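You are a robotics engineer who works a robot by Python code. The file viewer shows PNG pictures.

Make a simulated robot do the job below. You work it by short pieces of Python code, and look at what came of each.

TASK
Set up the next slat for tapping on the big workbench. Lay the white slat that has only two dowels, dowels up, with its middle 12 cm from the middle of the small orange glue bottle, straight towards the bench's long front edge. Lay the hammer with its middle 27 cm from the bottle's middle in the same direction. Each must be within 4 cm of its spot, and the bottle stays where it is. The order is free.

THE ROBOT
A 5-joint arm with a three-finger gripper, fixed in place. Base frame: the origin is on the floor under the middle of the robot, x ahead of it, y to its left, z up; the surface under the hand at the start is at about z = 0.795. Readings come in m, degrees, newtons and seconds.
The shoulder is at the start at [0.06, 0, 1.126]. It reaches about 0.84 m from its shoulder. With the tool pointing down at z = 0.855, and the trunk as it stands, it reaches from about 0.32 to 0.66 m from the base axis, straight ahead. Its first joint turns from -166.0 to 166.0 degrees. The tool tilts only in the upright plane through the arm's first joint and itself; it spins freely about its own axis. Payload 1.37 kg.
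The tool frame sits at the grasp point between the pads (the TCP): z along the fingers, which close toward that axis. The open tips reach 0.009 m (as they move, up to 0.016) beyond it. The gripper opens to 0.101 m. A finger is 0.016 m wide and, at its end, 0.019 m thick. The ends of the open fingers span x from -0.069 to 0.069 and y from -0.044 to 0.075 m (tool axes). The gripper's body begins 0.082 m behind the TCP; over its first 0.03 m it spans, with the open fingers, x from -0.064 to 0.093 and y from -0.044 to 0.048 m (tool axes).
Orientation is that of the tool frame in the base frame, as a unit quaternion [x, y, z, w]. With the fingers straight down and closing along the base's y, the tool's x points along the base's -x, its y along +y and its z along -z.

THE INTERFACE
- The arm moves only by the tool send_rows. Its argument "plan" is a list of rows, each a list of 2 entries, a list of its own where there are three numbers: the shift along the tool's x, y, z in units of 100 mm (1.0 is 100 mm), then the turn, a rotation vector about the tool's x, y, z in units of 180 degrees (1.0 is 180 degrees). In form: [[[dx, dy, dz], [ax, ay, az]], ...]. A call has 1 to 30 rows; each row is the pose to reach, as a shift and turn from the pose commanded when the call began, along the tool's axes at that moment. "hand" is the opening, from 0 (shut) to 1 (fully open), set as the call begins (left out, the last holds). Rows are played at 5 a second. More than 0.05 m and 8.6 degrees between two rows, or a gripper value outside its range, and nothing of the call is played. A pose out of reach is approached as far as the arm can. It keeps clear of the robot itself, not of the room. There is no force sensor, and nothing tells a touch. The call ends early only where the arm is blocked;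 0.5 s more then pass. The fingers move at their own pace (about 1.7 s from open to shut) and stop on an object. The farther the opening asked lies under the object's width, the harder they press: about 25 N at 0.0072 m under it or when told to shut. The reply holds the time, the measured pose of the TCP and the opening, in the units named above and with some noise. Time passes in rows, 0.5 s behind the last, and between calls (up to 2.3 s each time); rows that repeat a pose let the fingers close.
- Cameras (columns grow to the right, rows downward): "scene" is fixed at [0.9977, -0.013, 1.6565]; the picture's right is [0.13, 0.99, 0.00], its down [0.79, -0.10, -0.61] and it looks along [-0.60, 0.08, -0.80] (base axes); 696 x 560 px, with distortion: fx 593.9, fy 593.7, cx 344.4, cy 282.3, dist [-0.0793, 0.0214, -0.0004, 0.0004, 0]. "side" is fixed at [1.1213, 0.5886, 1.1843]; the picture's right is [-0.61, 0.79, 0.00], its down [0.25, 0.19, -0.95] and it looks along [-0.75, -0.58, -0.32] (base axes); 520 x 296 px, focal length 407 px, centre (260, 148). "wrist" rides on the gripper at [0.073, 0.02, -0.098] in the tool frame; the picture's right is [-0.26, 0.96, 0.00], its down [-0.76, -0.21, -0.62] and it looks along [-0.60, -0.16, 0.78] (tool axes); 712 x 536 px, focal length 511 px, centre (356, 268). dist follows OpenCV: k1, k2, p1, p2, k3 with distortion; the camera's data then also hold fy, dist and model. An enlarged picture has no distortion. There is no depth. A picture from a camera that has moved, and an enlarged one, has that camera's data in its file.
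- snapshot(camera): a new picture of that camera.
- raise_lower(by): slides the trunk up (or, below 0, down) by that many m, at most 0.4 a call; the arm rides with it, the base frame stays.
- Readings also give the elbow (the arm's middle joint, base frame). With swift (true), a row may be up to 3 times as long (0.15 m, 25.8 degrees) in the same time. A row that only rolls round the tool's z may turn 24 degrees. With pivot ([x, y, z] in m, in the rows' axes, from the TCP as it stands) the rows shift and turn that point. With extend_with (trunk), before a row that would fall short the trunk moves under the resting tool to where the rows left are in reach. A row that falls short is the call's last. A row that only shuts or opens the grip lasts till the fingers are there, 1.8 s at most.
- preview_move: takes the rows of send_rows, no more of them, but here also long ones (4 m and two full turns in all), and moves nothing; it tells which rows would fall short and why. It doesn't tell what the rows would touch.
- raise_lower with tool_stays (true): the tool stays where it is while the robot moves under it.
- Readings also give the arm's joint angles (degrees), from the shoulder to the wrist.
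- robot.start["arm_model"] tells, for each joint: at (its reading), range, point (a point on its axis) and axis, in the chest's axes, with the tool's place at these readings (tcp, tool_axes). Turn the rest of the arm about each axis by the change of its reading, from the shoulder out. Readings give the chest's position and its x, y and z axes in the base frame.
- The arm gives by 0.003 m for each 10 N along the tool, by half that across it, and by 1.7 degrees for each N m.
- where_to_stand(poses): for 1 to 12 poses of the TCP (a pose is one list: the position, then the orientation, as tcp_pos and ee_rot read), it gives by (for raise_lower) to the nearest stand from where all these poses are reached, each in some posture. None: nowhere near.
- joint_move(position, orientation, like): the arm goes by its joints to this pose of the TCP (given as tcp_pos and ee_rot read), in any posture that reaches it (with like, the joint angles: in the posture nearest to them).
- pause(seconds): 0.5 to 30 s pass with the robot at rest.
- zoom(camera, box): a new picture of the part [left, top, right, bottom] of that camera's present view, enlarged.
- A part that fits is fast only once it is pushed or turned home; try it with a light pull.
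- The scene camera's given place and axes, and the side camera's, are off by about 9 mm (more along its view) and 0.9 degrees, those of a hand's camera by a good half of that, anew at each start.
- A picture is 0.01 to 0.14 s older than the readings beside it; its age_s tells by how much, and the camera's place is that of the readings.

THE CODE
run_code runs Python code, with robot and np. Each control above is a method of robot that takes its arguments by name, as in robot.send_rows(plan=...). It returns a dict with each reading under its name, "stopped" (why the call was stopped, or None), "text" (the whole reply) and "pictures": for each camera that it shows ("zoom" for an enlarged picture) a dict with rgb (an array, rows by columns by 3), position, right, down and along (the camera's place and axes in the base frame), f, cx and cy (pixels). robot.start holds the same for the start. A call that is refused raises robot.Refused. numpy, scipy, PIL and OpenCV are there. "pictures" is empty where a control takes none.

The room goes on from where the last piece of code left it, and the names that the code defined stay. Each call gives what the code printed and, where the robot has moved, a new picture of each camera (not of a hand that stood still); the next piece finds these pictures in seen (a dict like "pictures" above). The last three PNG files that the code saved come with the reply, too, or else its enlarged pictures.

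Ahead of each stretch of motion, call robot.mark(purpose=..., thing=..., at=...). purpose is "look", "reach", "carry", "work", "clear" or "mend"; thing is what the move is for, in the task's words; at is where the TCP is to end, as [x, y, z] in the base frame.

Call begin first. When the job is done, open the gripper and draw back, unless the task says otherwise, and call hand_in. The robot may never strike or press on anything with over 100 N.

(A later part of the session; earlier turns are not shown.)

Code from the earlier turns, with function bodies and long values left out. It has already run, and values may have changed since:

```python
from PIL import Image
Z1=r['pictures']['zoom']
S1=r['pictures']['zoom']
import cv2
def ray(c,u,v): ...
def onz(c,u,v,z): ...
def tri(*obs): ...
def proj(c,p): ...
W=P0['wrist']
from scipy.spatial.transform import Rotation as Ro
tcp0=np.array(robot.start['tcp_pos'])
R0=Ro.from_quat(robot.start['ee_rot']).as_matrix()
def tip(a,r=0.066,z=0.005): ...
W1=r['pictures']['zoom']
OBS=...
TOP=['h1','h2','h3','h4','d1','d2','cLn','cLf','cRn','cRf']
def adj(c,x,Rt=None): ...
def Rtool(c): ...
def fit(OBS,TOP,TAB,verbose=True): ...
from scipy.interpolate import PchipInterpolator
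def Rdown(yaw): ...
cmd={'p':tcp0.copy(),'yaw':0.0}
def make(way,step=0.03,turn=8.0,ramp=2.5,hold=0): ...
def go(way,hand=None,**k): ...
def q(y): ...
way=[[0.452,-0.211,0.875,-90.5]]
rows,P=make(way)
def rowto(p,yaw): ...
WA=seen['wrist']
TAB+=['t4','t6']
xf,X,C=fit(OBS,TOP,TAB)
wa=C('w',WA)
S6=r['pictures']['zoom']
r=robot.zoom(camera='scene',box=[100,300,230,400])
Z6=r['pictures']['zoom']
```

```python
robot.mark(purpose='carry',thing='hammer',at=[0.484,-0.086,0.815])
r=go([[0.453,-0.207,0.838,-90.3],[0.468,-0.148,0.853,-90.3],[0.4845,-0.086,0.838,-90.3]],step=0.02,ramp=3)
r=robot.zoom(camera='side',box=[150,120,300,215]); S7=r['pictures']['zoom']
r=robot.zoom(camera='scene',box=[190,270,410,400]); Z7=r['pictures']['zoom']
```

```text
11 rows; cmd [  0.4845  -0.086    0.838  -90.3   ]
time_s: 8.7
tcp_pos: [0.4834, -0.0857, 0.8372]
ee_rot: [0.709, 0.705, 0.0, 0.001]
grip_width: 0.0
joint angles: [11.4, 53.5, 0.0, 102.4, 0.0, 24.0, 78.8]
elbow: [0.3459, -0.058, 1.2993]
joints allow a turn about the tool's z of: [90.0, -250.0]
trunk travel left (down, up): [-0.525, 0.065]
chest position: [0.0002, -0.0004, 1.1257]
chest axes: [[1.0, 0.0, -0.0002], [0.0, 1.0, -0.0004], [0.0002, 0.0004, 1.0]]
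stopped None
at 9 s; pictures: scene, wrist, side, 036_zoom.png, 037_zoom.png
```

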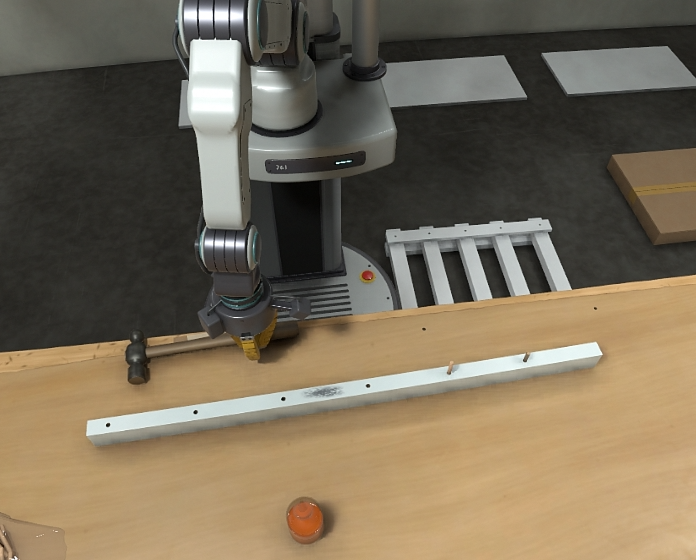

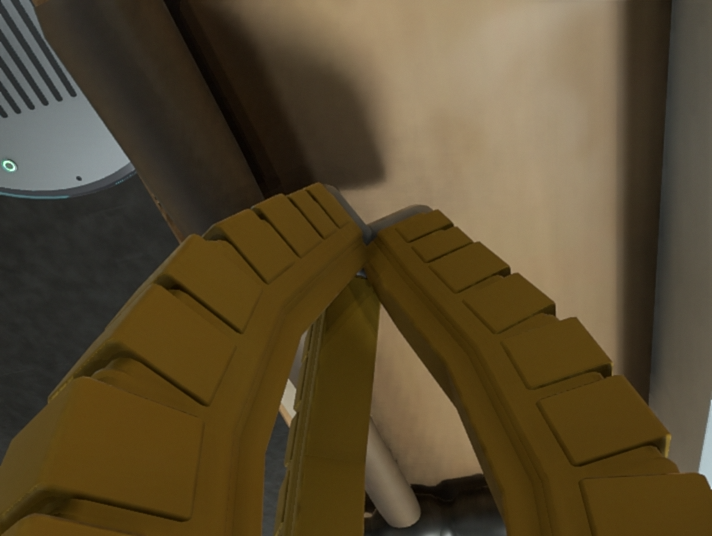

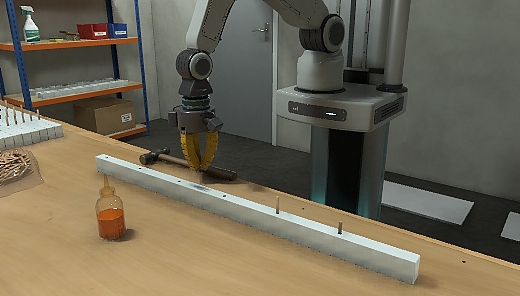

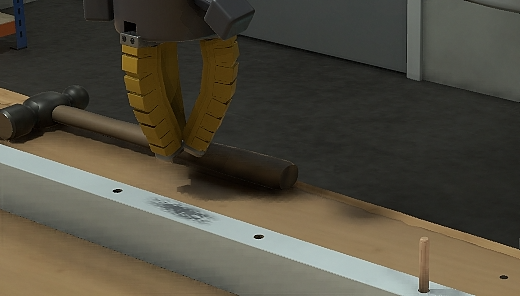

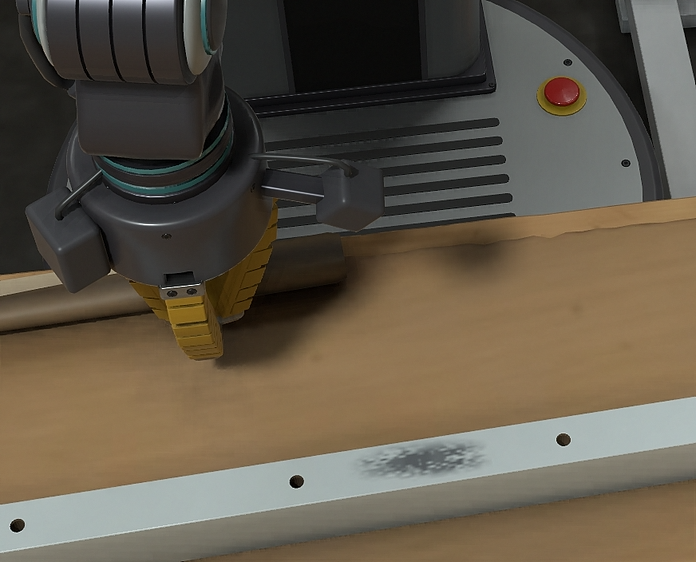

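```python
st=robot.snapshot(camera='wrist');WB=st['pictures']['wrist'];print(st['text'])
tcp=np.array(st['tcp_pos']) if 'tcp_pos' in st else np.array([0.4834,-0.0857,0.8372])
wb=C('w',WB)
for z in(-0.01,0,0.005,0.01,0.016): print(z,proj(wb,tcp-[0,0,z]),proj(C('sd',S7),tcp-[0,0,z]))
print('grasp single finger tip',tri((C('sd',S6),213,209),(C('sc',Z6),430,368)))
r=robot.zoom(camera='side',box=[165,140,245,190]); S8=r['pictures']['zoom']
for z in(-0.01,0,0.005,0.01,0.016): print(z,proj(C('sd',S8),tcp-[0,0,z]))
r=robot.zoom(camera='side',box=[125,138,195,180]); S9=r['pictures']['zoom']
r=robot.zoom(camera='scene',box=[110,310,220,400]); Z8=r['pictures']['zoom']
Image.fromarray(cv2.resize(S6['rgb'][110:240,100:320],None,fx=4,fy=4,interpolation=cv2.INTER_CUBIC)).save('a_grasp.png')
Image.fromarray(cv2.resize(np.r_[S8['rgb'],S9['rgb']],None,fx=2,fy=2,interpolation=cv2.INTER_CUBIC)).save('b_side.png')
Image.fromarray(Z8['rgb']).save('c_scene.png')
```

```text
taken
-0.01 [356.5338 300.2605] [178.1715 125.089 ]
0 [356.6592 273.4977] [178.8088 137.1389]
0.005 [356.7163 261.3202] [179.1259 143.1347]
0.01 [356.77   249.8517] [179.442  149.1112]
0.016 [356.8305 236.9414] [179.82   156.2577]
grasp single finger tip (array([ 0.483 , -0.2096,  0.8004]), [0.0024, 0.0024])
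-0.01 [222.8508 119.3861]
0 [224.0617 142.2799]
0.005 [224.6643 153.6715]
0.01 [225.2648 165.0264]
0.016 [225.983  178.6042]
at 9 s; pictures: a_grasp.png, b_side.png, c_scene.png
```

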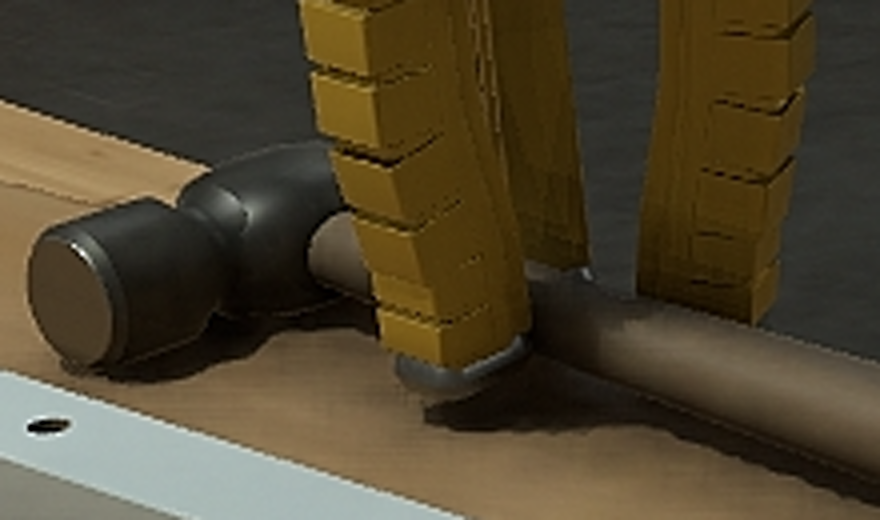

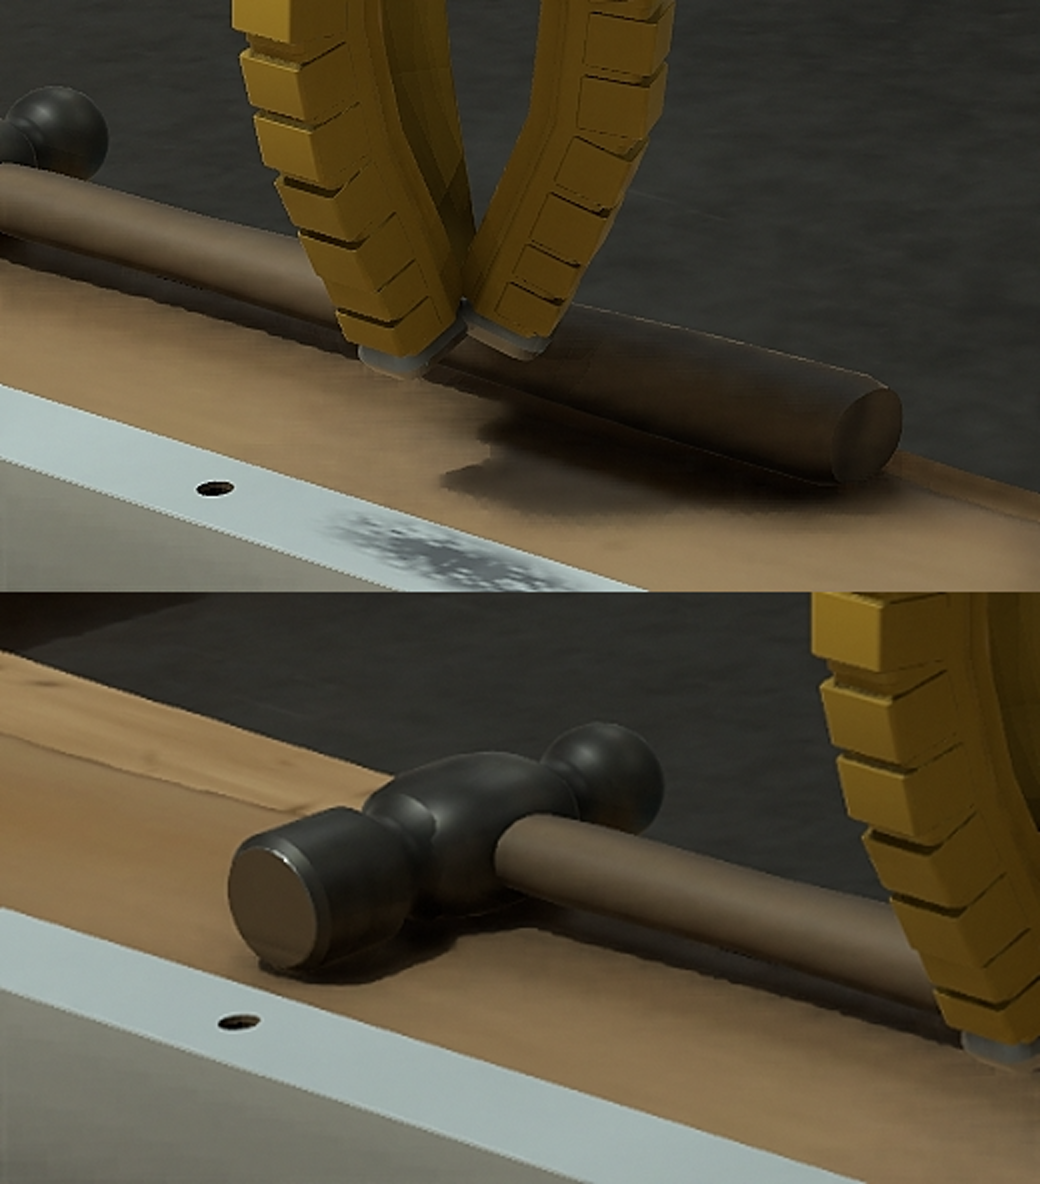

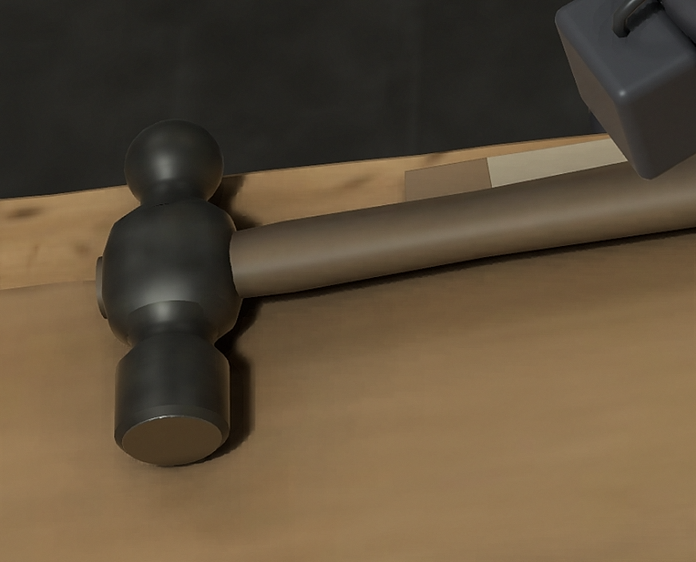

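```python
z8=C('sc',Z8);s9=C('sd',S9);s8=C('sd',S8);z7=C('sc',Z7)
def b2(u,v):return u/2,v/2-296
face=tri((z8,172,440),(s9,*b2(272,907)));ball=tri((z8,174,168),(s9,*b2(602,781)));junc=tri((z8,238,263),(s9,*b2(524,853)))
end=tri((s8,868/2,436/2),(z7,343,262))
print('face',face);print('ball',ball);print('junction',junc);print('end',end)
zc=0.8125
out={'stubL':(96,288),'bulgeL':(104,270),'bulgeR_top':(232,225),'bulgeR_bot':(238,315),'neckballL':(141,204),'neckballR':(207,200),'ballL':(124,168),'ballR':(224,165),'neckfaceL':(130,345),'neckfaceR':(214,343),'faceL0':(117,368),'faceR0':(229,370),'faceL1':(114,430),'faceR1':(230,430),'h_a':(250,229),'h_b':(255,297),'h_c':(600,168),'h_d':(605,242)}
for k,(u,v) in out.items():print(k,onz(z8,u,v,zc))
# finger tips in the tool frame, from wrist pictures (inner corners), assumed depth zt
def intool(c,u,v,zt):
    c0=C('w',W);p=onz(c0,u,v,tcp0[2]-zt);return R0.T@(p-tcp0)
for n,pts in {'0.098':[(601,188),(166,75),(333,410)],'0.0656':[(493,202),(268,148),(351,345)],'0.019':[(411,222),(332,212),(362,300)],'0':[(370,238)]}.items():
    print(n,[intool(W,u,v,0.006) for u,v in pts])
```

```text
face (array([ 0.5081, -0.2761,  0.8113]), [0.0001, 0.0001])
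ball (array([ 0.4242, -0.2815,  0.8121]), [0.0007, 0.0007])
junction (array([ 0.4575, -0.2632,  0.8109]), [0.0007, 0.0007])
end (array([ 0.4411, -0.0116,  0.8073]), [0.0018, 0.0018])
stubL [ 0.4604 -0.2991  0.8125]
bulgeL [ 0.4551 -0.2975  0.8125]
bulgeR_top [ 0.4456 -0.2649  0.8125]
bulgeR_bot [ 0.4739 -0.2614  0.8125]
neckballL [ 0.4356 -0.2895  0.8125]
neckballR [ 0.4367 -0.272   0.8125]
ballL [ 0.4234 -0.295   0.8125]
ballR [ 0.4261 -0.2683  0.8125]
neckfaceL [ 0.4791 -0.2888  0.8125]
neckfaceR [ 0.4815 -0.2671  0.8125]
faceL0 [ 0.4856 -0.2916  0.8125]
faceR0 [ 0.4902 -0.2627  0.8125]
faceL1 [ 0.5039 -0.2908  0.8125]
faceR1 [ 0.508  -0.2612  0.8125]
h_a [ 0.4475 -0.26    0.8125]
h_b [ 0.4689 -0.2574  0.8125]
h_c [ 0.441  -0.1676  0.8125]
h_d [ 0.4646 -0.1661  0.8125]
0.098 [array([0.0059, 0.0583, 0.006 ]), array([ 0.0552, -0.0259,  0.006 ]), array([-0.0574, -0.0253,  0.006 ])]
0.0656 [array([0.0087, 0.034 , 0.006 ]), array([ 0.0352, -0.012 ,  0.006 ]), array([-0.0292, -0.0112,  0.006 ])]
0.019 [array([0.0082, 0.0143, 0.006 ]), array([ 0.0159, -0.0033,  0.006 ]), array([-0.013 , -0.0036,  0.006 ])]
0 [array([0.0063, 0.0036, 0.006 ])]
at 9 s; pictures: none, as the robot has not moved
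```

```python
robot.mark(purpose='mend',thing='hammer',at=[0.458,-0.271,0.8135])
way=[[0.480,-0.115,0.868,-104],[0.468,-0.20,0.878,-143],[0.4587,-0.2719,0.862,-176.3]]
rows,P=make(way);print(robot.preview_move(plan=rows)['text'])
r=go(way,hand=0.8)
WC=seen['wrist'] if False else robot.snapshot(camera='wrist')['pictures']['wrist']
r=robot.zoom(camera='side',box=[115,115,205,180]); S10=r['pictures']['zoom']
r=robot.zoom(camera='scene',box=[70,290,200,400]); Z9=r['pictures']['zoom']
```

```text
every row is in reach
14 rows; cmd [   0.4587   -0.2719    0.862  -176.3   ]
time_s: 12.0
tcp_pos: [0.4567, -0.2728, 0.8602]
ee_rot: [0.999, 0.033, -0.003, -0.001]
grip_width: 0.0795
joint angles: [34.4, 55.7, 0.0, 87.9, 0.0, 36.8, 141.7]
elbow: [0.3049, -0.1709, 1.2891]
joints allow a turn about the tool's z of: [30.0, -310.0]
trunk travel left (down, up): [-0.525, 0.065]
chest position: [-0.0002, -0.0, 1.125]
chest axes: [[1.0, 0.0, -0.0001], [0.0, 1.0, 0.0002], [0.0001, -0.0002, 1.0]]
stopped None
at 12 s; pictures: scene, wrist, side, 046_zoom.png, 047_zoom.png
```

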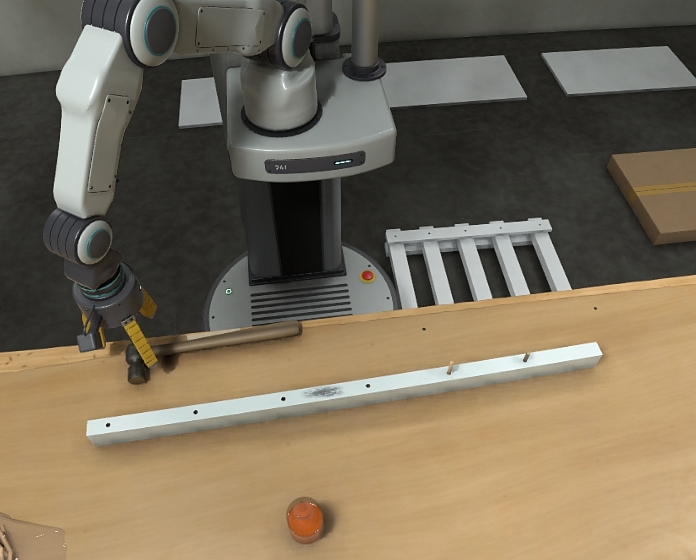

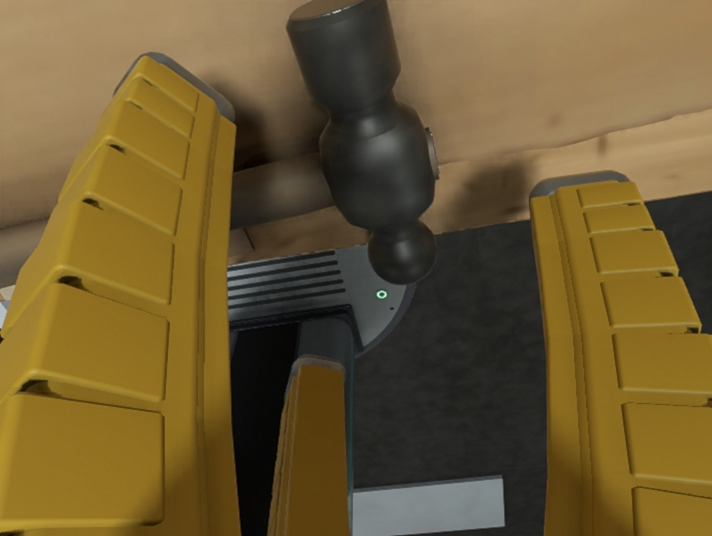

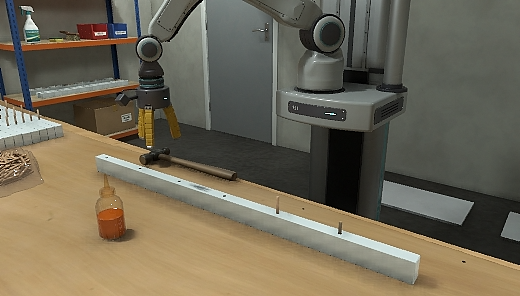

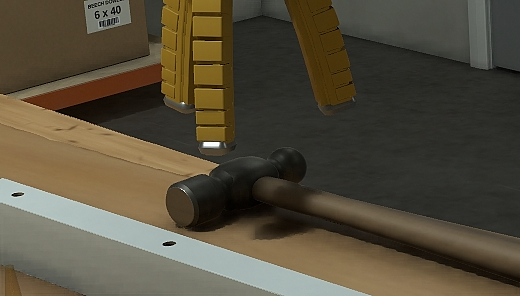

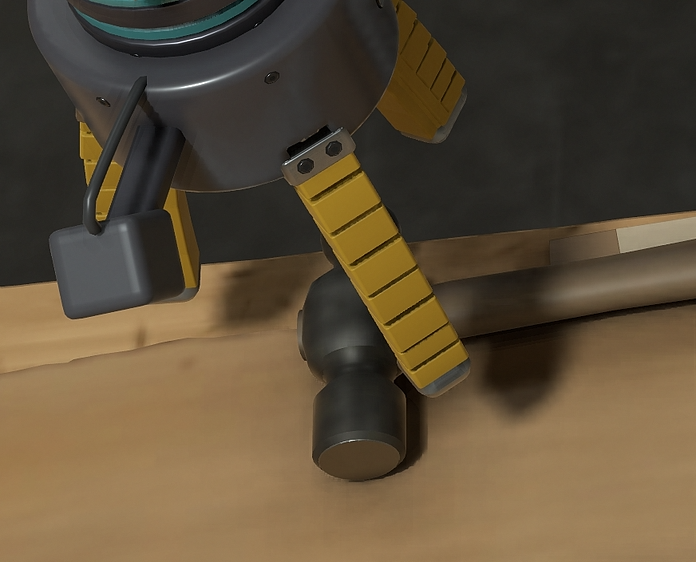

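```python
wc=C('w',WC);print(WC['position'],Rtool(WC))
print('ball',tri((z8,174,168),(s9,*b2(602,781)),(wc,402,250)),onz(wc,402,250,.8118))
for k,(u,v) in dict(bl=(322,168),br=(434,150),stub=(439,155),fl=(288,30),fr=(387,5),fl0=(303,90),fr0=(401,68)).items():print(k,onz(wc,u,v,.8118))
print('fingers',tri((C('sd',S10),213,151),(C('sc',Z9),445,381)),tri((C('sd',S10),338,107),(C('sc',Z9),447,125)),tri((C('sd',S10),178,108),(C('sc',Z9),180,296)))
```

```text
[ 0.532  -0.2869  0.9602] [[ 0.9976  0.0674 -0.0075]
 [ 0.0674 -0.9977  0.0035]
 [-0.0073 -0.004  -1.    ]]
ball (array([ 0.4252, -0.2805,  0.8127]), [0.001, 0.0008, 0.0007]) [ 0.4252 -0.28    0.8118]
bl [ 0.4626 -0.2596  0.8118]
br [ 0.4617 -0.2954  0.8118]
stub [ 0.4597 -0.2968  0.8118]
fl [ 0.5045 -0.2605  0.8118]
fr [ 0.5052 -0.2877  0.8118]
fl0 [ 0.488  -0.2602  0.8118]
fr0 [ 0.4885 -0.2889  0.8118]
fingers (array([ 0.5089, -0.2388,  0.8534]), [0.0002, 0.0002]) (array([ 0.4129, -0.2432,  0.8545]), [0.0011, 0.0011]) (array([ 0.4685, -0.3223,  0.8538]), [0.0009, 0.0009])
at 12 s; pictures: none, as the robot has not moved
```

```python
robot.mark(purpose='reach',thing='hammer',at=[0.458,-0.271,0.8135])
r=go([[0.459,-0.2708,0.8142,-176.3]],step=0.018,ramp=2)
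assert r['stopped'] is None
r=robot.send_rows(plan=[[[0,0,0],[0,0,0]]],hand=0.0);print(r['text'])
r=robot.zoom(camera='side',box=[120,130,200,180]); S10=r['pictures']['zoom']
r=robot.zoom(camera='scene',box=[80,310,190,400]); Z9=r['pictures']['zoom']
```

```text
5 rows; cmd [   0.459    -0.2708    0.8142 -176.3   ]
time_s: 13.2
tcp_pos: [0.4587, -0.2716, 0.8135]
ee_rot: [0.999, 0.034, -0.002, -0.001]
grip_width: 0.0795
joint angles: [34.3, 62.0, 0.0, 86.2, 0.0, 32.1, 141.8]
elbow: [0.322, -0.1779, 1.2541]
joints allow a turn about the tool's z of: [30.0, -310.0]
trunk travel left (down, up): [-0.525, 0.065]
chest position: [-0.0001, -0.0, 1.125]
chest axes: [[1.0, 0.0, -0.0002], [0.0, 1.0, 0.0002], [0.0002, -0.0002, 1.0]]
stopped None
time_s: 15.3
tcp_pos: [0.4583, -0.2721, 0.814]
ee_rot: [1.0, 0.031, 0.0, 0.0]
grip_width: 0.0343
joint angles: [34.3, 61.8, 0.0, 86.6, 0.0, 31.6, 142.0]
elbow: [0.3185, -0.1775, 1.2526]
joints allow a turn about the tool's z of: [30.0, -310.0]
trunk travel left (down, up): [-0.525, 0.065]
chest position: [-0.0003, -0.0, 1.125]
chest axes: [[1.0, 0.0, 0.0], [0.0, 1.0, 0.0002], [0.0, -0.0002, 1.0]]
at 15 s; pictures: scene, wrist, side, 051_zoom.png, 052_zoom.png
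```

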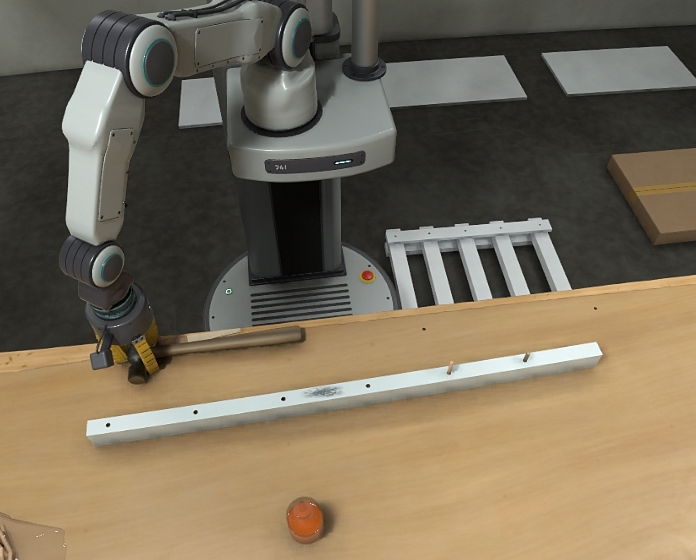

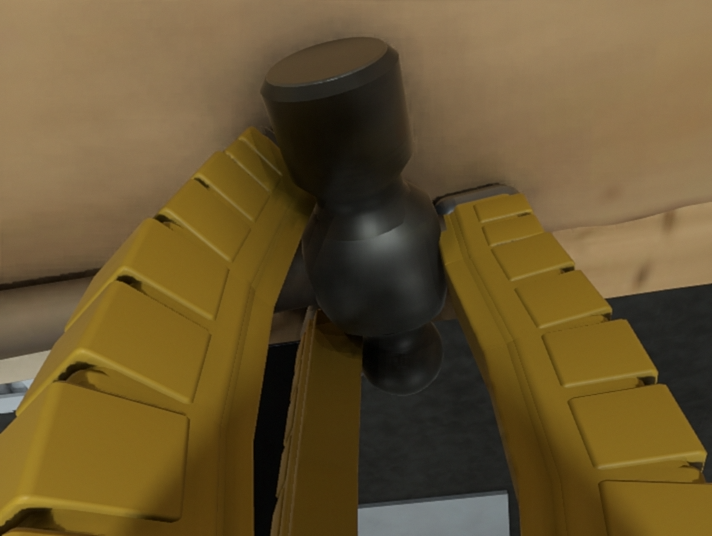

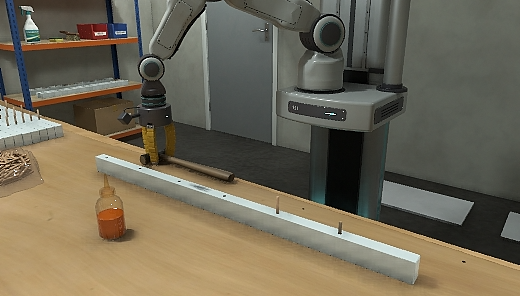

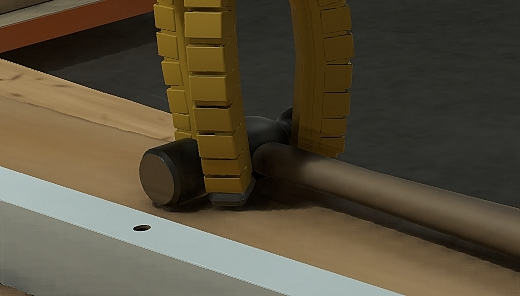

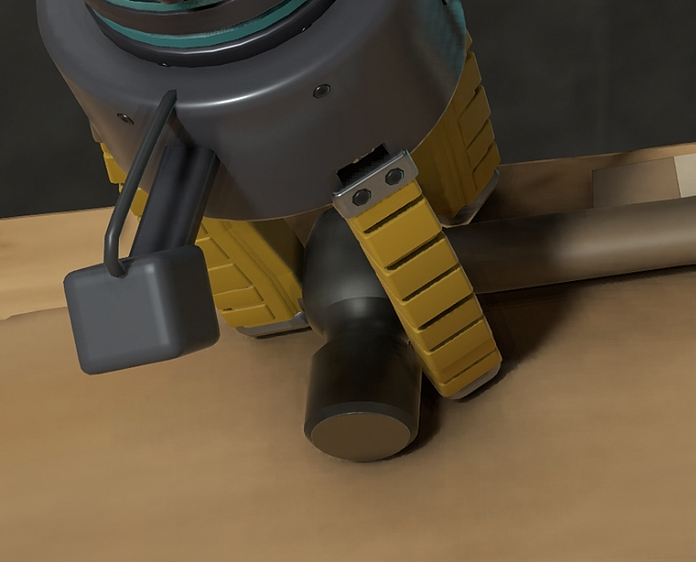

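```python
r=robot.zoom(camera='scene',box=[110,290,330,400]); ZA=r['pictures']['zoom']
r=robot.zoom(camera='side',box=[130,130,250,200]); SA=r['pictures']['zoom']
robot.mark(purpose='carry',thing='hammer',at=[0.490,-0.152,0.8135])
r=go([[0.460,-0.268,0.828,-176.3],[0.463,-0.256,0.836,-176.5]],step=0.01,ramp=2)
r=robot.zoom(camera='scene',box=[110,290,330,400]); ZB=r['pictures']['zoom']
r=robot.zoom(camera='side',box=[130,130,250,200]); SB=r['pictures']['zoom']
Image.fromarray(np.r_[ZA['rgb'][100:460],ZB['rgb'][100:460]]).save('a.png');Image.fromarray(cv2.resize(np.r_[SA['rgb'],SB['rgb']],None,fx=2,fy=2,interpolation=cv2.INTER_CUBIC)).save('b.png')
```

```text
5 rows; cmd [   0.463   -0.256    0.836 -176.5  ]
time_s: 16.7
tcp_pos: [0.4627, -0.2568, 0.8358]
ee_rot: [1.0, 0.031, 0.0, 0.0]
grip_width: 0.0339
joint angles: [32.5, 58.4, 0.0, 89.0, 0.0, 32.6, 143.9]
elbow: [0.3178, -0.1639, 1.2738]
joints allow a turn about the tool's z of: [20.0, -310.0]
trunk travel left (down, up): [-0.525, 0.065]
chest position: [0.0001, -0.0, 1.125]
chest axes: [[1.0, 0.0, -0.0004], [0.0, 1.0, 0.0002], [0.0004, -0.0002, 1.0]]
stopped None
at 17 s; pictures: scene, wrist, side, a.png, b.png
```

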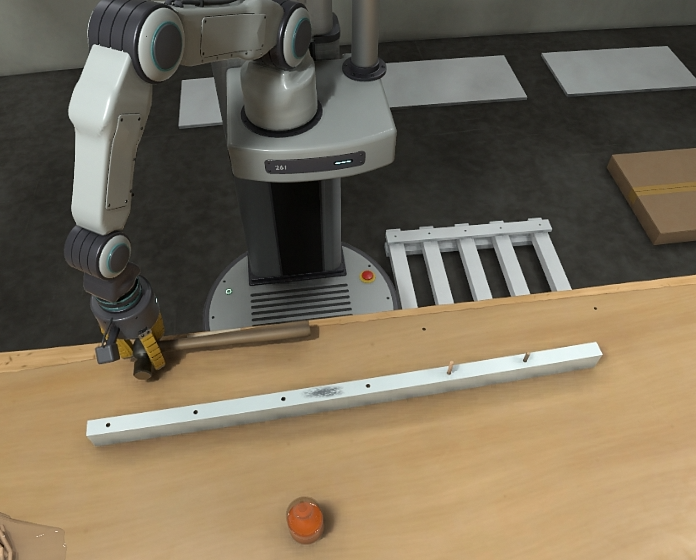

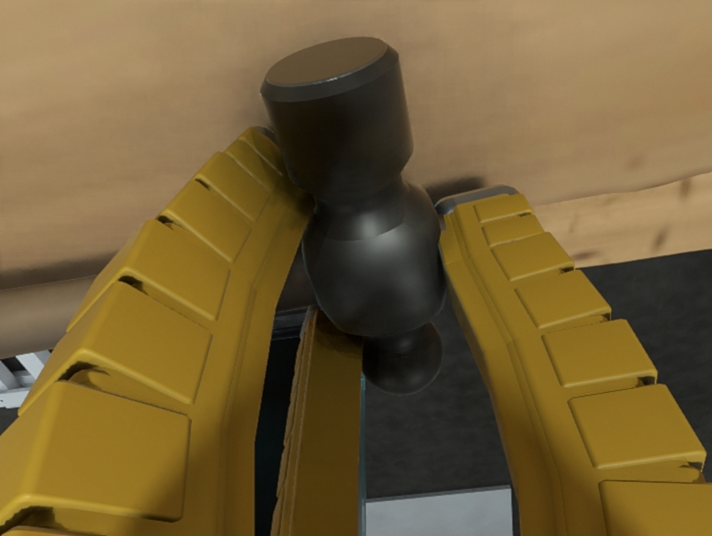

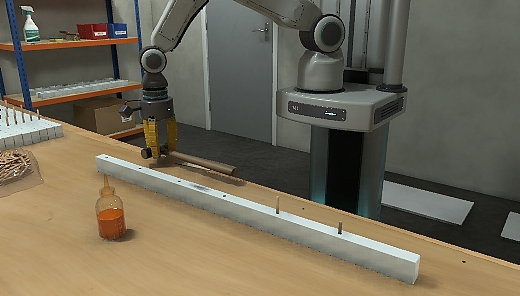

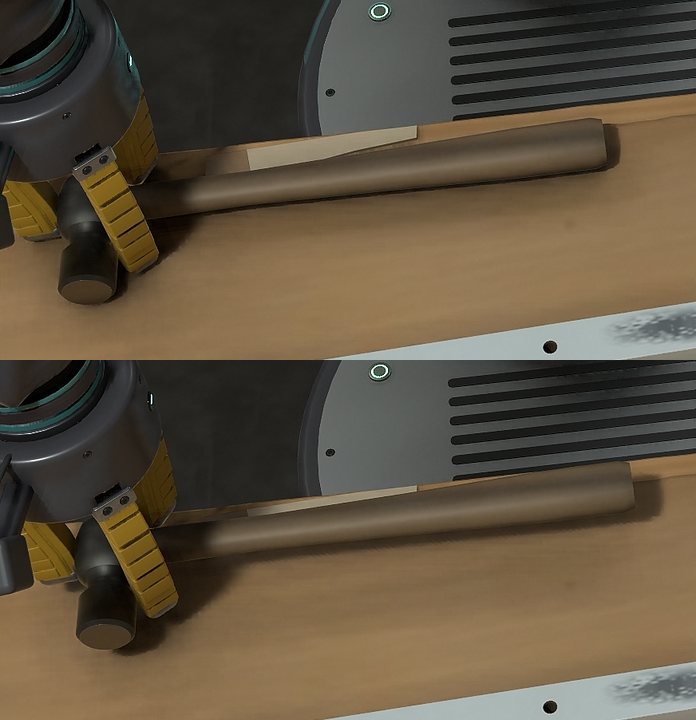

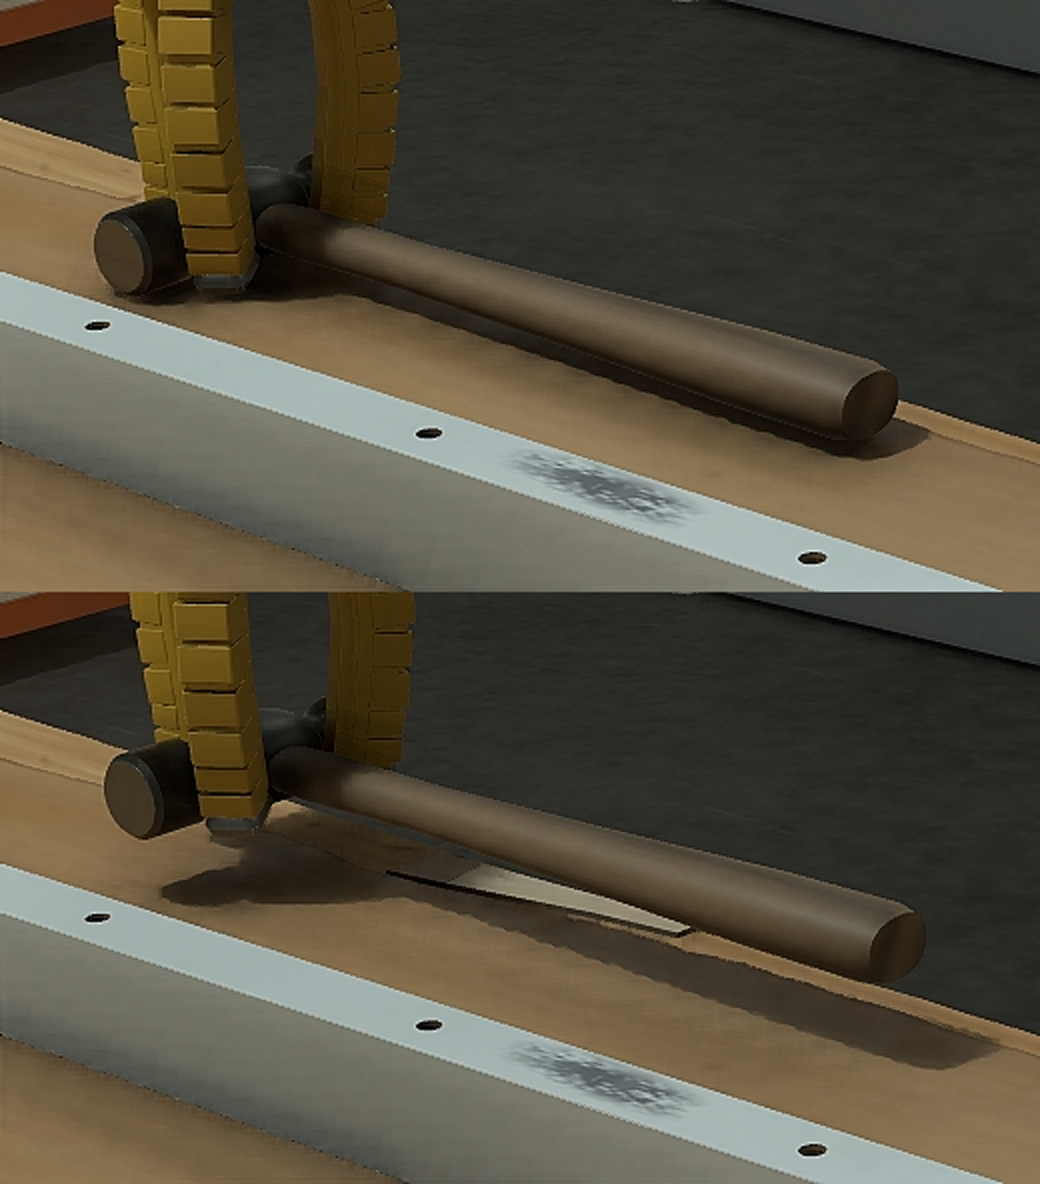

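```python
zb=C('sc',ZB);sb=C('sd',SB)
endp,e1=tri((zb,632,486-360+100),(sb,898/2,947/2-296));facep,e2=tri((zb,106,635-360+100),(sb,132/2,795/2-296))
print(endp,e1,facep,e2)
tcp=np.array([0.4627,-0.2568,0.8358])
# head centre is 0.0496 behind the face, square to the handle
a=0
for i in range(5):
    hc=facep-0.0496*np.array([np.cos(a),np.sin(a),0]);d=endp-hc;a=np.arctan2(-d[0],d[1])
u=d/np.linalg.norm(d);mid=((hc-0.019*u)+endp)/2
print('head',hc,'angle',np.degrees(a),'mid',mid,'len',np.linalg.norm(d)+.019)
bottle=(X['tip'][:2]+X['glue'][:2])/2
goalH=bottle-[0.27,0];goalS=bottle-[0.12,0]
off=Ro.from_euler('z',-a).apply(mid-tcp)
tg=goalH-off[:2];yaw=cmd['yaw']-np.degrees(a)
print('bottle',bottle,'tcp target',tg,yaw)
robot.mark(purpose='carry',thing='hammer',at=[float(tg[0]),float(tg[1]),0.814])
way=[[0.478,-0.205,0.841,(yaw+cmd['yaw'])/2],[tg[0]+.0003,tg[1]-0.002,0.828,yaw],[tg[0]+.0004,tg[1]+.0003,0.8138,yaw]]
rows,P=make(way,step=0.016,ramp=3.5);print(robot.preview_move(plan=rows)['text'])
r=go(way,step=0.016,ramp=3.5)
r=robot.zoom(camera='scene',box=[190,290,410,400]); ZB=r['pictures']['zoom']
r=robot.zoom(camera='side',box=[150,140,290,215]); SB=r['pictures']['zoom']
```

```text
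[0.4584 0.0066 0.8307] [0.0004, 0.0004] [ 0.5123 -0.2602  0.8338] [0.0002, 0.0002]
head [ 0.4627 -0.261   0.8338] angle 0.914156159035491 mid [ 0.4607 -0.1367  0.8324] len 0.28662596295999493
bottle [ 0.7623 -0.0308] tcp target [ 0.4924 -0.151 ] -177.41415615903549
every row is in reach
12 rows; cmd [   0.4928   -0.1507    0.8138 -177.4142]
time_s: 19.3
tcp_pos: [0.4928, -0.1506, 0.8139]
ee_rot: [1.0, 0.022, -0.001, 0.0]
grip_width: 0.0339
joint angles: [19.3, 59.3, 0.0, 93.8, 0.0, 26.9, 158.2]
elbow: [0.3517, -0.1045, 1.2684]
joints allow a turn about the tool's z of: [10.0, -330.0]
trunk travel left (down, up): [-0.525, 0.065]
chest position: [0.0001, 0.0004, 1.1251]
chest axes: [[1.0, 0.0, -0.0004], [0.0, 1.0, -0.0002], [0.0004, 0.0002, 1.0]]
stopped None
at 19 s; pictures: scene, wrist, side, 062_zoom.png, 063_zoom.png
```

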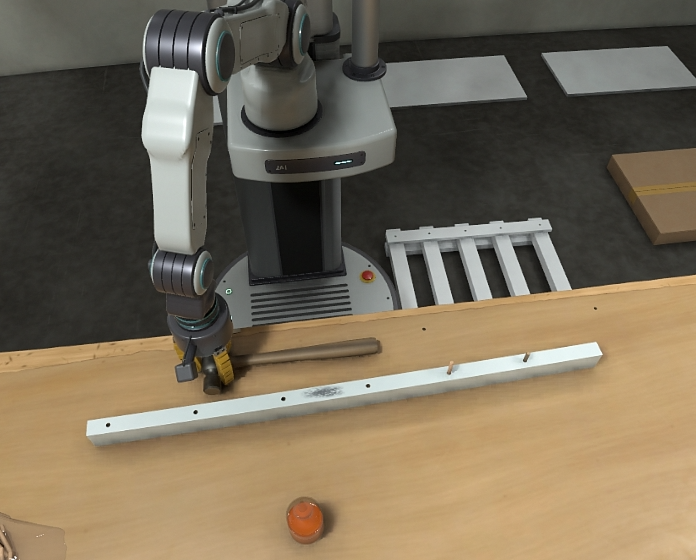

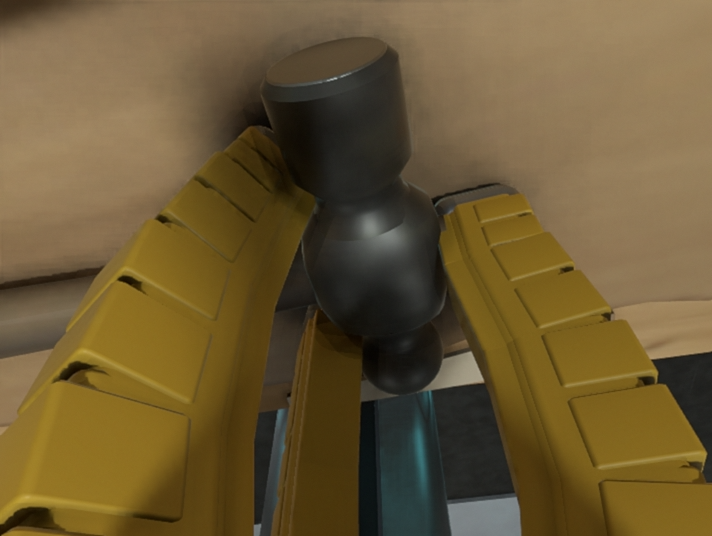

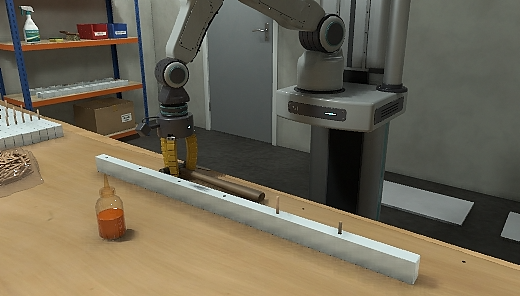

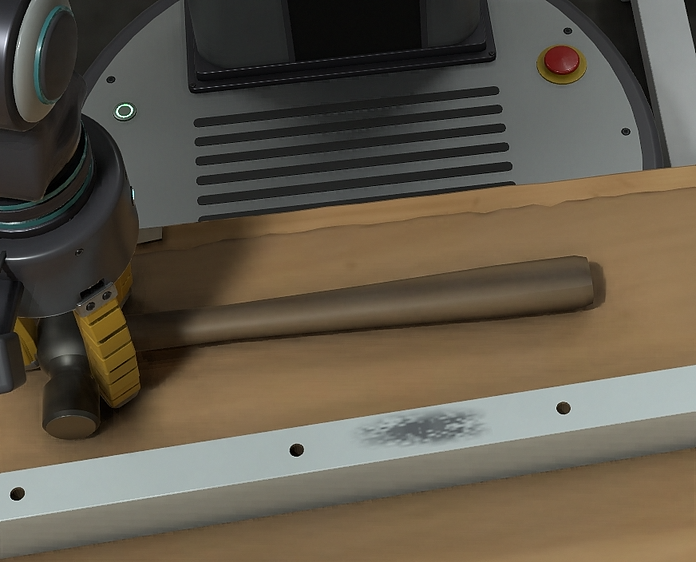

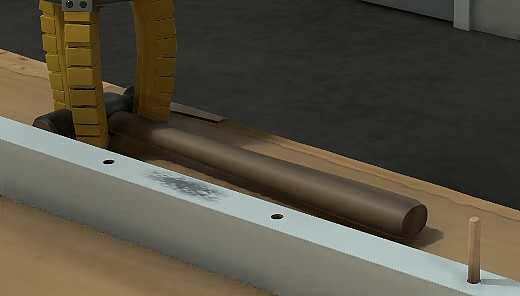

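```python
robot.mark(purpose='clear',thing='hammer',at=[0.493,-0.149,0.86])
r=robot.send_rows(plan=[[[0,0,0],[0,0,0]]],hand=0.73);print(r['text'])
robot.mark(purpose='reach',thing='white slat with two dowels',at=[0.5725,0.0626,0.822])
way=[[0.4928,-0.1500,0.850,-177.4],[0.502,-0.122,0.885,-165],[0.545,-0.01,0.897,-118],[0.5725,0.0626,0.872,-88.0]]
rows,P=make(way);print(P);print(robot.preview_move(plan=rows)['text'])
r=go(way)
WD=robot.snapshot(camera='wrist')['pictures']['wrist']
r=robot.zoom(camera='scene',box=[170,300,410,430]); ZB=r['pictures']['zoom']
r=robot.zoom(camera='side',box=[150,130,300,215]); SB=r['pictures']['zoom']
```

```text
time_s: 20.3
tcp_pos: [0.4926, -0.1516, 0.8132]
ee_rot: [1.0, 0.022, -0.001, 0.0]
grip_width: 0.072
joint angles: [19.4, 59.5, 0.0, 93.8, 0.0, 26.7, 158.1]
elbow: [0.3466, -0.1003, 1.2659]
joints allow a turn about the tool's z of: [10.0, -330.0]
trunk travel left (down, up): [-0.525, 0.065]
chest position: [0.0, 0.0004, 1.125]
chest axes: [[1.0, 0.0, -0.0003], [0.0, 1.0, -0.0002], [0.0003, 0.0002, 1.0]]
[[   0.4928   -0.1507    0.8194 -177.4139]
 [   0.4928   -0.1504    0.8361 -177.4091]
 [   0.4942   -0.1455    0.863  -175.5075]
 [   0.4995   -0.1293    0.8812 -168.2373]
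 [   0.5054   -0.1123    0.8872 -160.808 ]
 [   0.5119   -0.0949    0.8905 -153.3786]
 [   0.5187   -0.0772    0.8931 -145.9492]
 [   0.5257   -0.0594    0.895  -138.5198]
 [   0.5327   -0.0415    0.8962 -131.0904]
 [   0.5397   -0.0236    0.8969 -123.661 ]
 [   0.5466   -0.0057    0.8969 -116.2317]
 [   0.5534    0.0122    0.8938 -108.8023]
 [   0.5602    0.0301    0.8876 -101.3729]
 [   0.567     0.0481    0.8794  -93.9435]
 [   0.5711    0.059     0.8739  -89.4859]
 [   0.5725    0.0626    0.872   -88.    ]]
every row is in reach
16 rows; cmd [  0.5725   0.0626   0.872  -88.    ]
time_s: 24.4
tcp_pos: [0.5731, 0.0608, 0.8734]
ee_rot: [0.694, 0.72, -0.002, -0.001]
grip_width: 0.072
joint angles: [-6.7, 58.8, 0.0, 76.5, 0.0, 44.8, 94.5]
elbow: [0.3662, 0.039, 1.2724]
joints allow a turn about the tool's z of: [70.0, -260.0]
trunk travel left (down, up): [-0.525, 0.065]
chest position: [0.001, 0.0005, 1.1261]
chest axes: [[1.0, 0.0, -0.0004], [0.0, 1.0, -0.0008], [0.0004, 0.0008, 1.0]]
stopped None
at 24 s; pictures: scene, wrist, side, 069_zoom.png, 070_zoom.png
```

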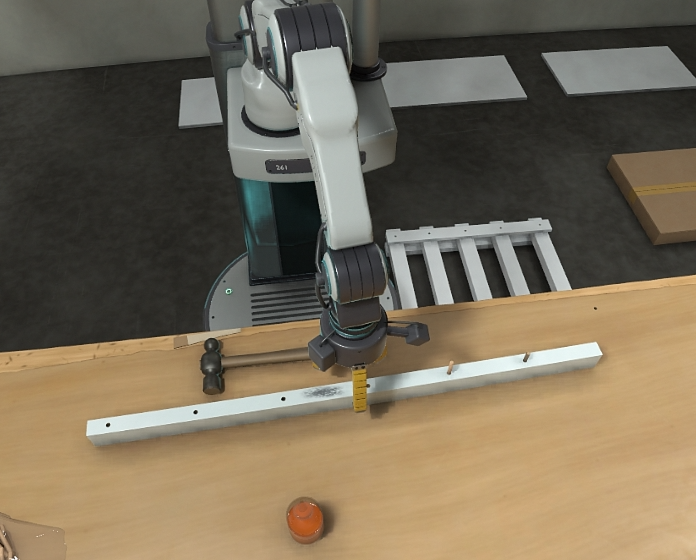

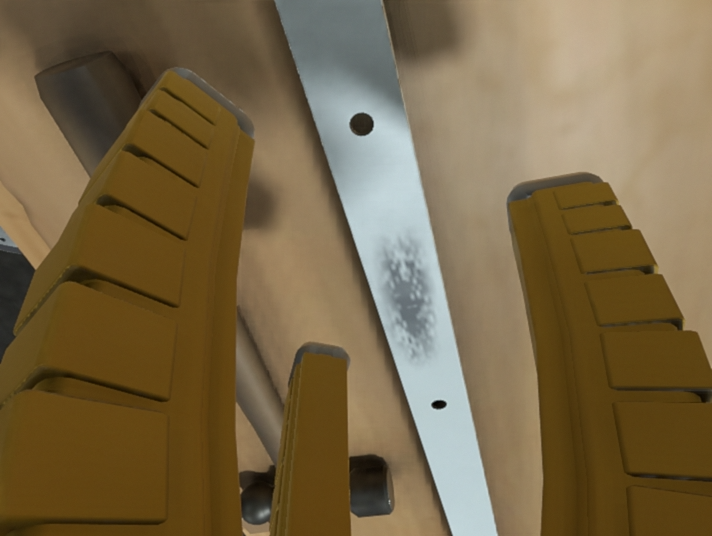

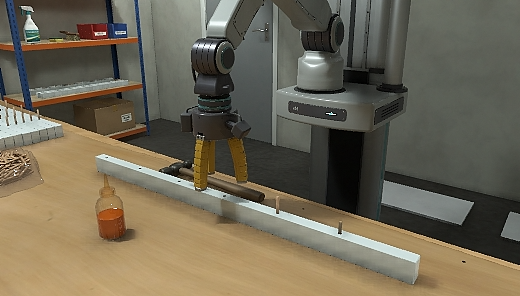

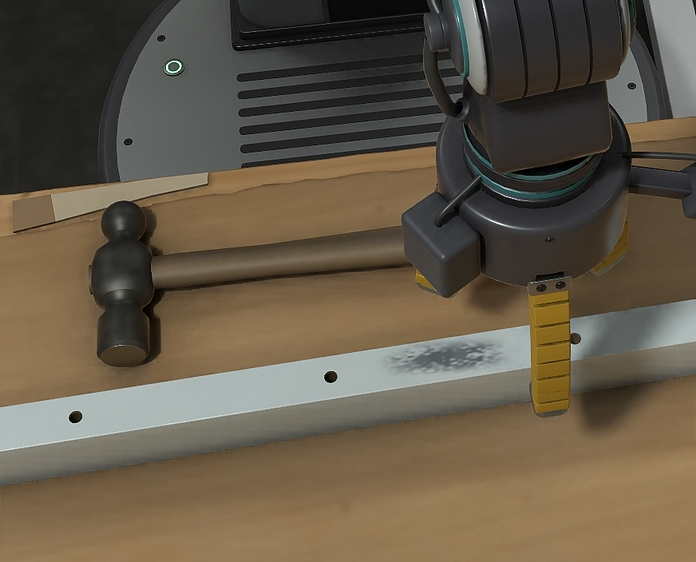

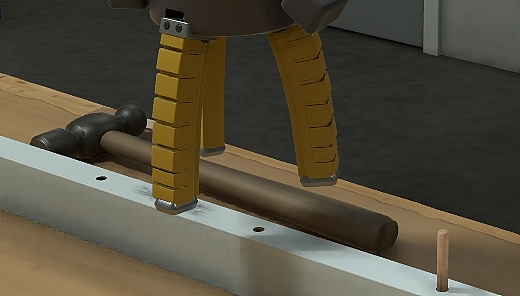

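```python
wd=C('w',WD);print(WD['position'])
print('before',onz(wd,361.5,124,.8365),onz(wd,439,404.5,.8365))
OBS['h4'].append(('w',WD,361.5,124,2));OBS['h3'].append(('w',WD,439,404.5,1.5))
OBS['h4'].append(('sc',ZB,575.5,338.5,1.5))
xf,X,C=fit(OBS,TOP,TAB)
wd=C('w',WD)
for u,v in((274,0),(383,0),(333,180),(420,180),(452,535),(497,535)):print(onz(wd,u,v,xf[18]))
midS=np.mean([X[k] for k in('cLn','cLf','cRn','cRf')],0);print('mid',midS)
print('face',tri((C('sc',ZB),122,355),(C('sd',SB),38,146)),onz(C('sc',ZB),122,355,.8115),'end',onz(C('sd',SB),386,236,.8085))
```

```text
[0.5891 0.1343 0.9712]
before [0.5765 0.0833 0.8365] [ 0.5812 -0.0452  0.8365]
cost 22.39748493761082 65
[-0.005   0.0046 -0.0124] [ 0.057   0.2883 -0.121 ]
[0.0013 0.006  0.0043] [-0.0078 -0.0565 -0.1062]
[0.0039 0.0004 0.0002] [ 0.2853  0.2505 -0.1324]
top,table,r,z [0.8368 0.7972 0.0691 0.003 ]
h1 [ 0.5925 -0.3046  0.8368]
h2 [ 0.5875 -0.1757  0.8369]
h3 [ 0.5823 -0.0452  0.8368]
h4 [0.5771 0.0838 0.8369]
d1 [0.5729 0.2111 0.8368]
d2 [0.5679 0.3352 0.8368]
cLn [ 0.6058 -0.3352  0.8368]
cLf [ 0.5811 -0.3363  0.8368]
cRn [0.5749 0.4621 0.8368]
cRf [0.5511 0.4614 0.8368]
bL [ 0.6058 -0.335   0.7974]
bR [0.5747 0.4629 0.7975]
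screw [0.4633 0.1994 0.7974]
t1 [ 0.4201 -0.1096  0.7971]
t2 [ 0.4279 -0.11    0.797 ]
t3 [ 0.4237 -0.2013  0.7969]
t5 [ 0.4252 -0.2226  0.7972]
tip [ 0.761  -0.0302  0.9161]
glue [ 0.7616 -0.0298  0.8366]
fA [ 0.4227 -0.0508  1.04  ]
fB [ 0.4829 -0.1554  1.0395]
fC [ 0.3632 -0.1546  1.0386]
t4 [ 0.4427 -0.1983  0.7975]
t6 [ 0.4456 -0.2218  0.7972]
[0.5634 0.1181 0.8368]
[0.5886 0.1124 0.8368]
[0.565  0.0686 0.8368]
[0.59   0.063  0.8368]
[ 0.5741 -0.1663  0.8368]
[ 0.5991 -0.1715  0.8368]
mid [0.5782 0.063  0.8368]
face (array([ 0.5445, -0.1553,  0.8191]), [0.001, 0.001]) [ 0.5414 -0.1571  0.8115] end [0.4922 0.1122 0.8085]
at 24 s; pictures: none, as the robot has not moved
```

```python
robot.mark(purpose='reach',thing='white slat with two dowels',at=[0.5712,0.0628,0.821])
r=go([[0.5710,0.0635,0.8205,-87.8]],step=0.018,ramp=2)
assert r['stopped'] is None
r=robot.send_rows(plan=[[[0,0,0],[0,0,0]]],hand=0.0);print(r['text'])
r=robot.zoom(camera='side',box=[160,140,290,230]); SB=r['pictures']['zoom']
r=robot.zoom(camera='scene',box=[290,340,430,440]); ZB=r['pictures']['zoom']
```

```text
5 rows; cmd [  0.571    0.0635   0.8205 -87.8   ]
time_s: 25.7
tcp_pos: [0.5701, 0.0638, 0.8218]
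ee_rot: [0.694, 0.72, -0.002, -0.001]
grip_width: 0.072
joint angles: [-6.9, 64.9, 0.0, 75.7, 0.0, 39.6, 94.7]
elbow: [0.3765, 0.0416, 1.2375]
joints allow a turn about the tool's z of: [70.0, -260.0]
trunk travel left (down, up): [-0.525, 0.065]
chest position: [0.001, 0.0005, 1.1261]
chest axes: [[1.0, 0.0, -0.0005], [0.0, 1.0, -0.0009], [0.0005, 0.0009, 1.0]]
stopped None
time_s: 27.2
tcp_pos: [0.5714, 0.0633, 0.8236]
ee_rot: [0.693, 0.721, 0.002, 0.001]
grip_width: 0.0287
joint angles: [-6.9, 64.7, 0.0, 75.9, 0.0, 39.2, 94.8]
elbow: [0.3782, 0.0374, 1.2355]
joints allow a turn about the tool's z of: [70.0, -260.0]
trunk travel left (down, up): [-0.525, 0.065]
chest position: [0.0009, 0.0005, 1.1262]
chest axes: [[1.0, 0.0, -0.0003], [0.0, 1.0, -0.0009], [0.0003, 0.0009, 1.0]]
at 27 s; pictures: scene, wrist, side, 074_zoom.png, 075_zoom.png
```

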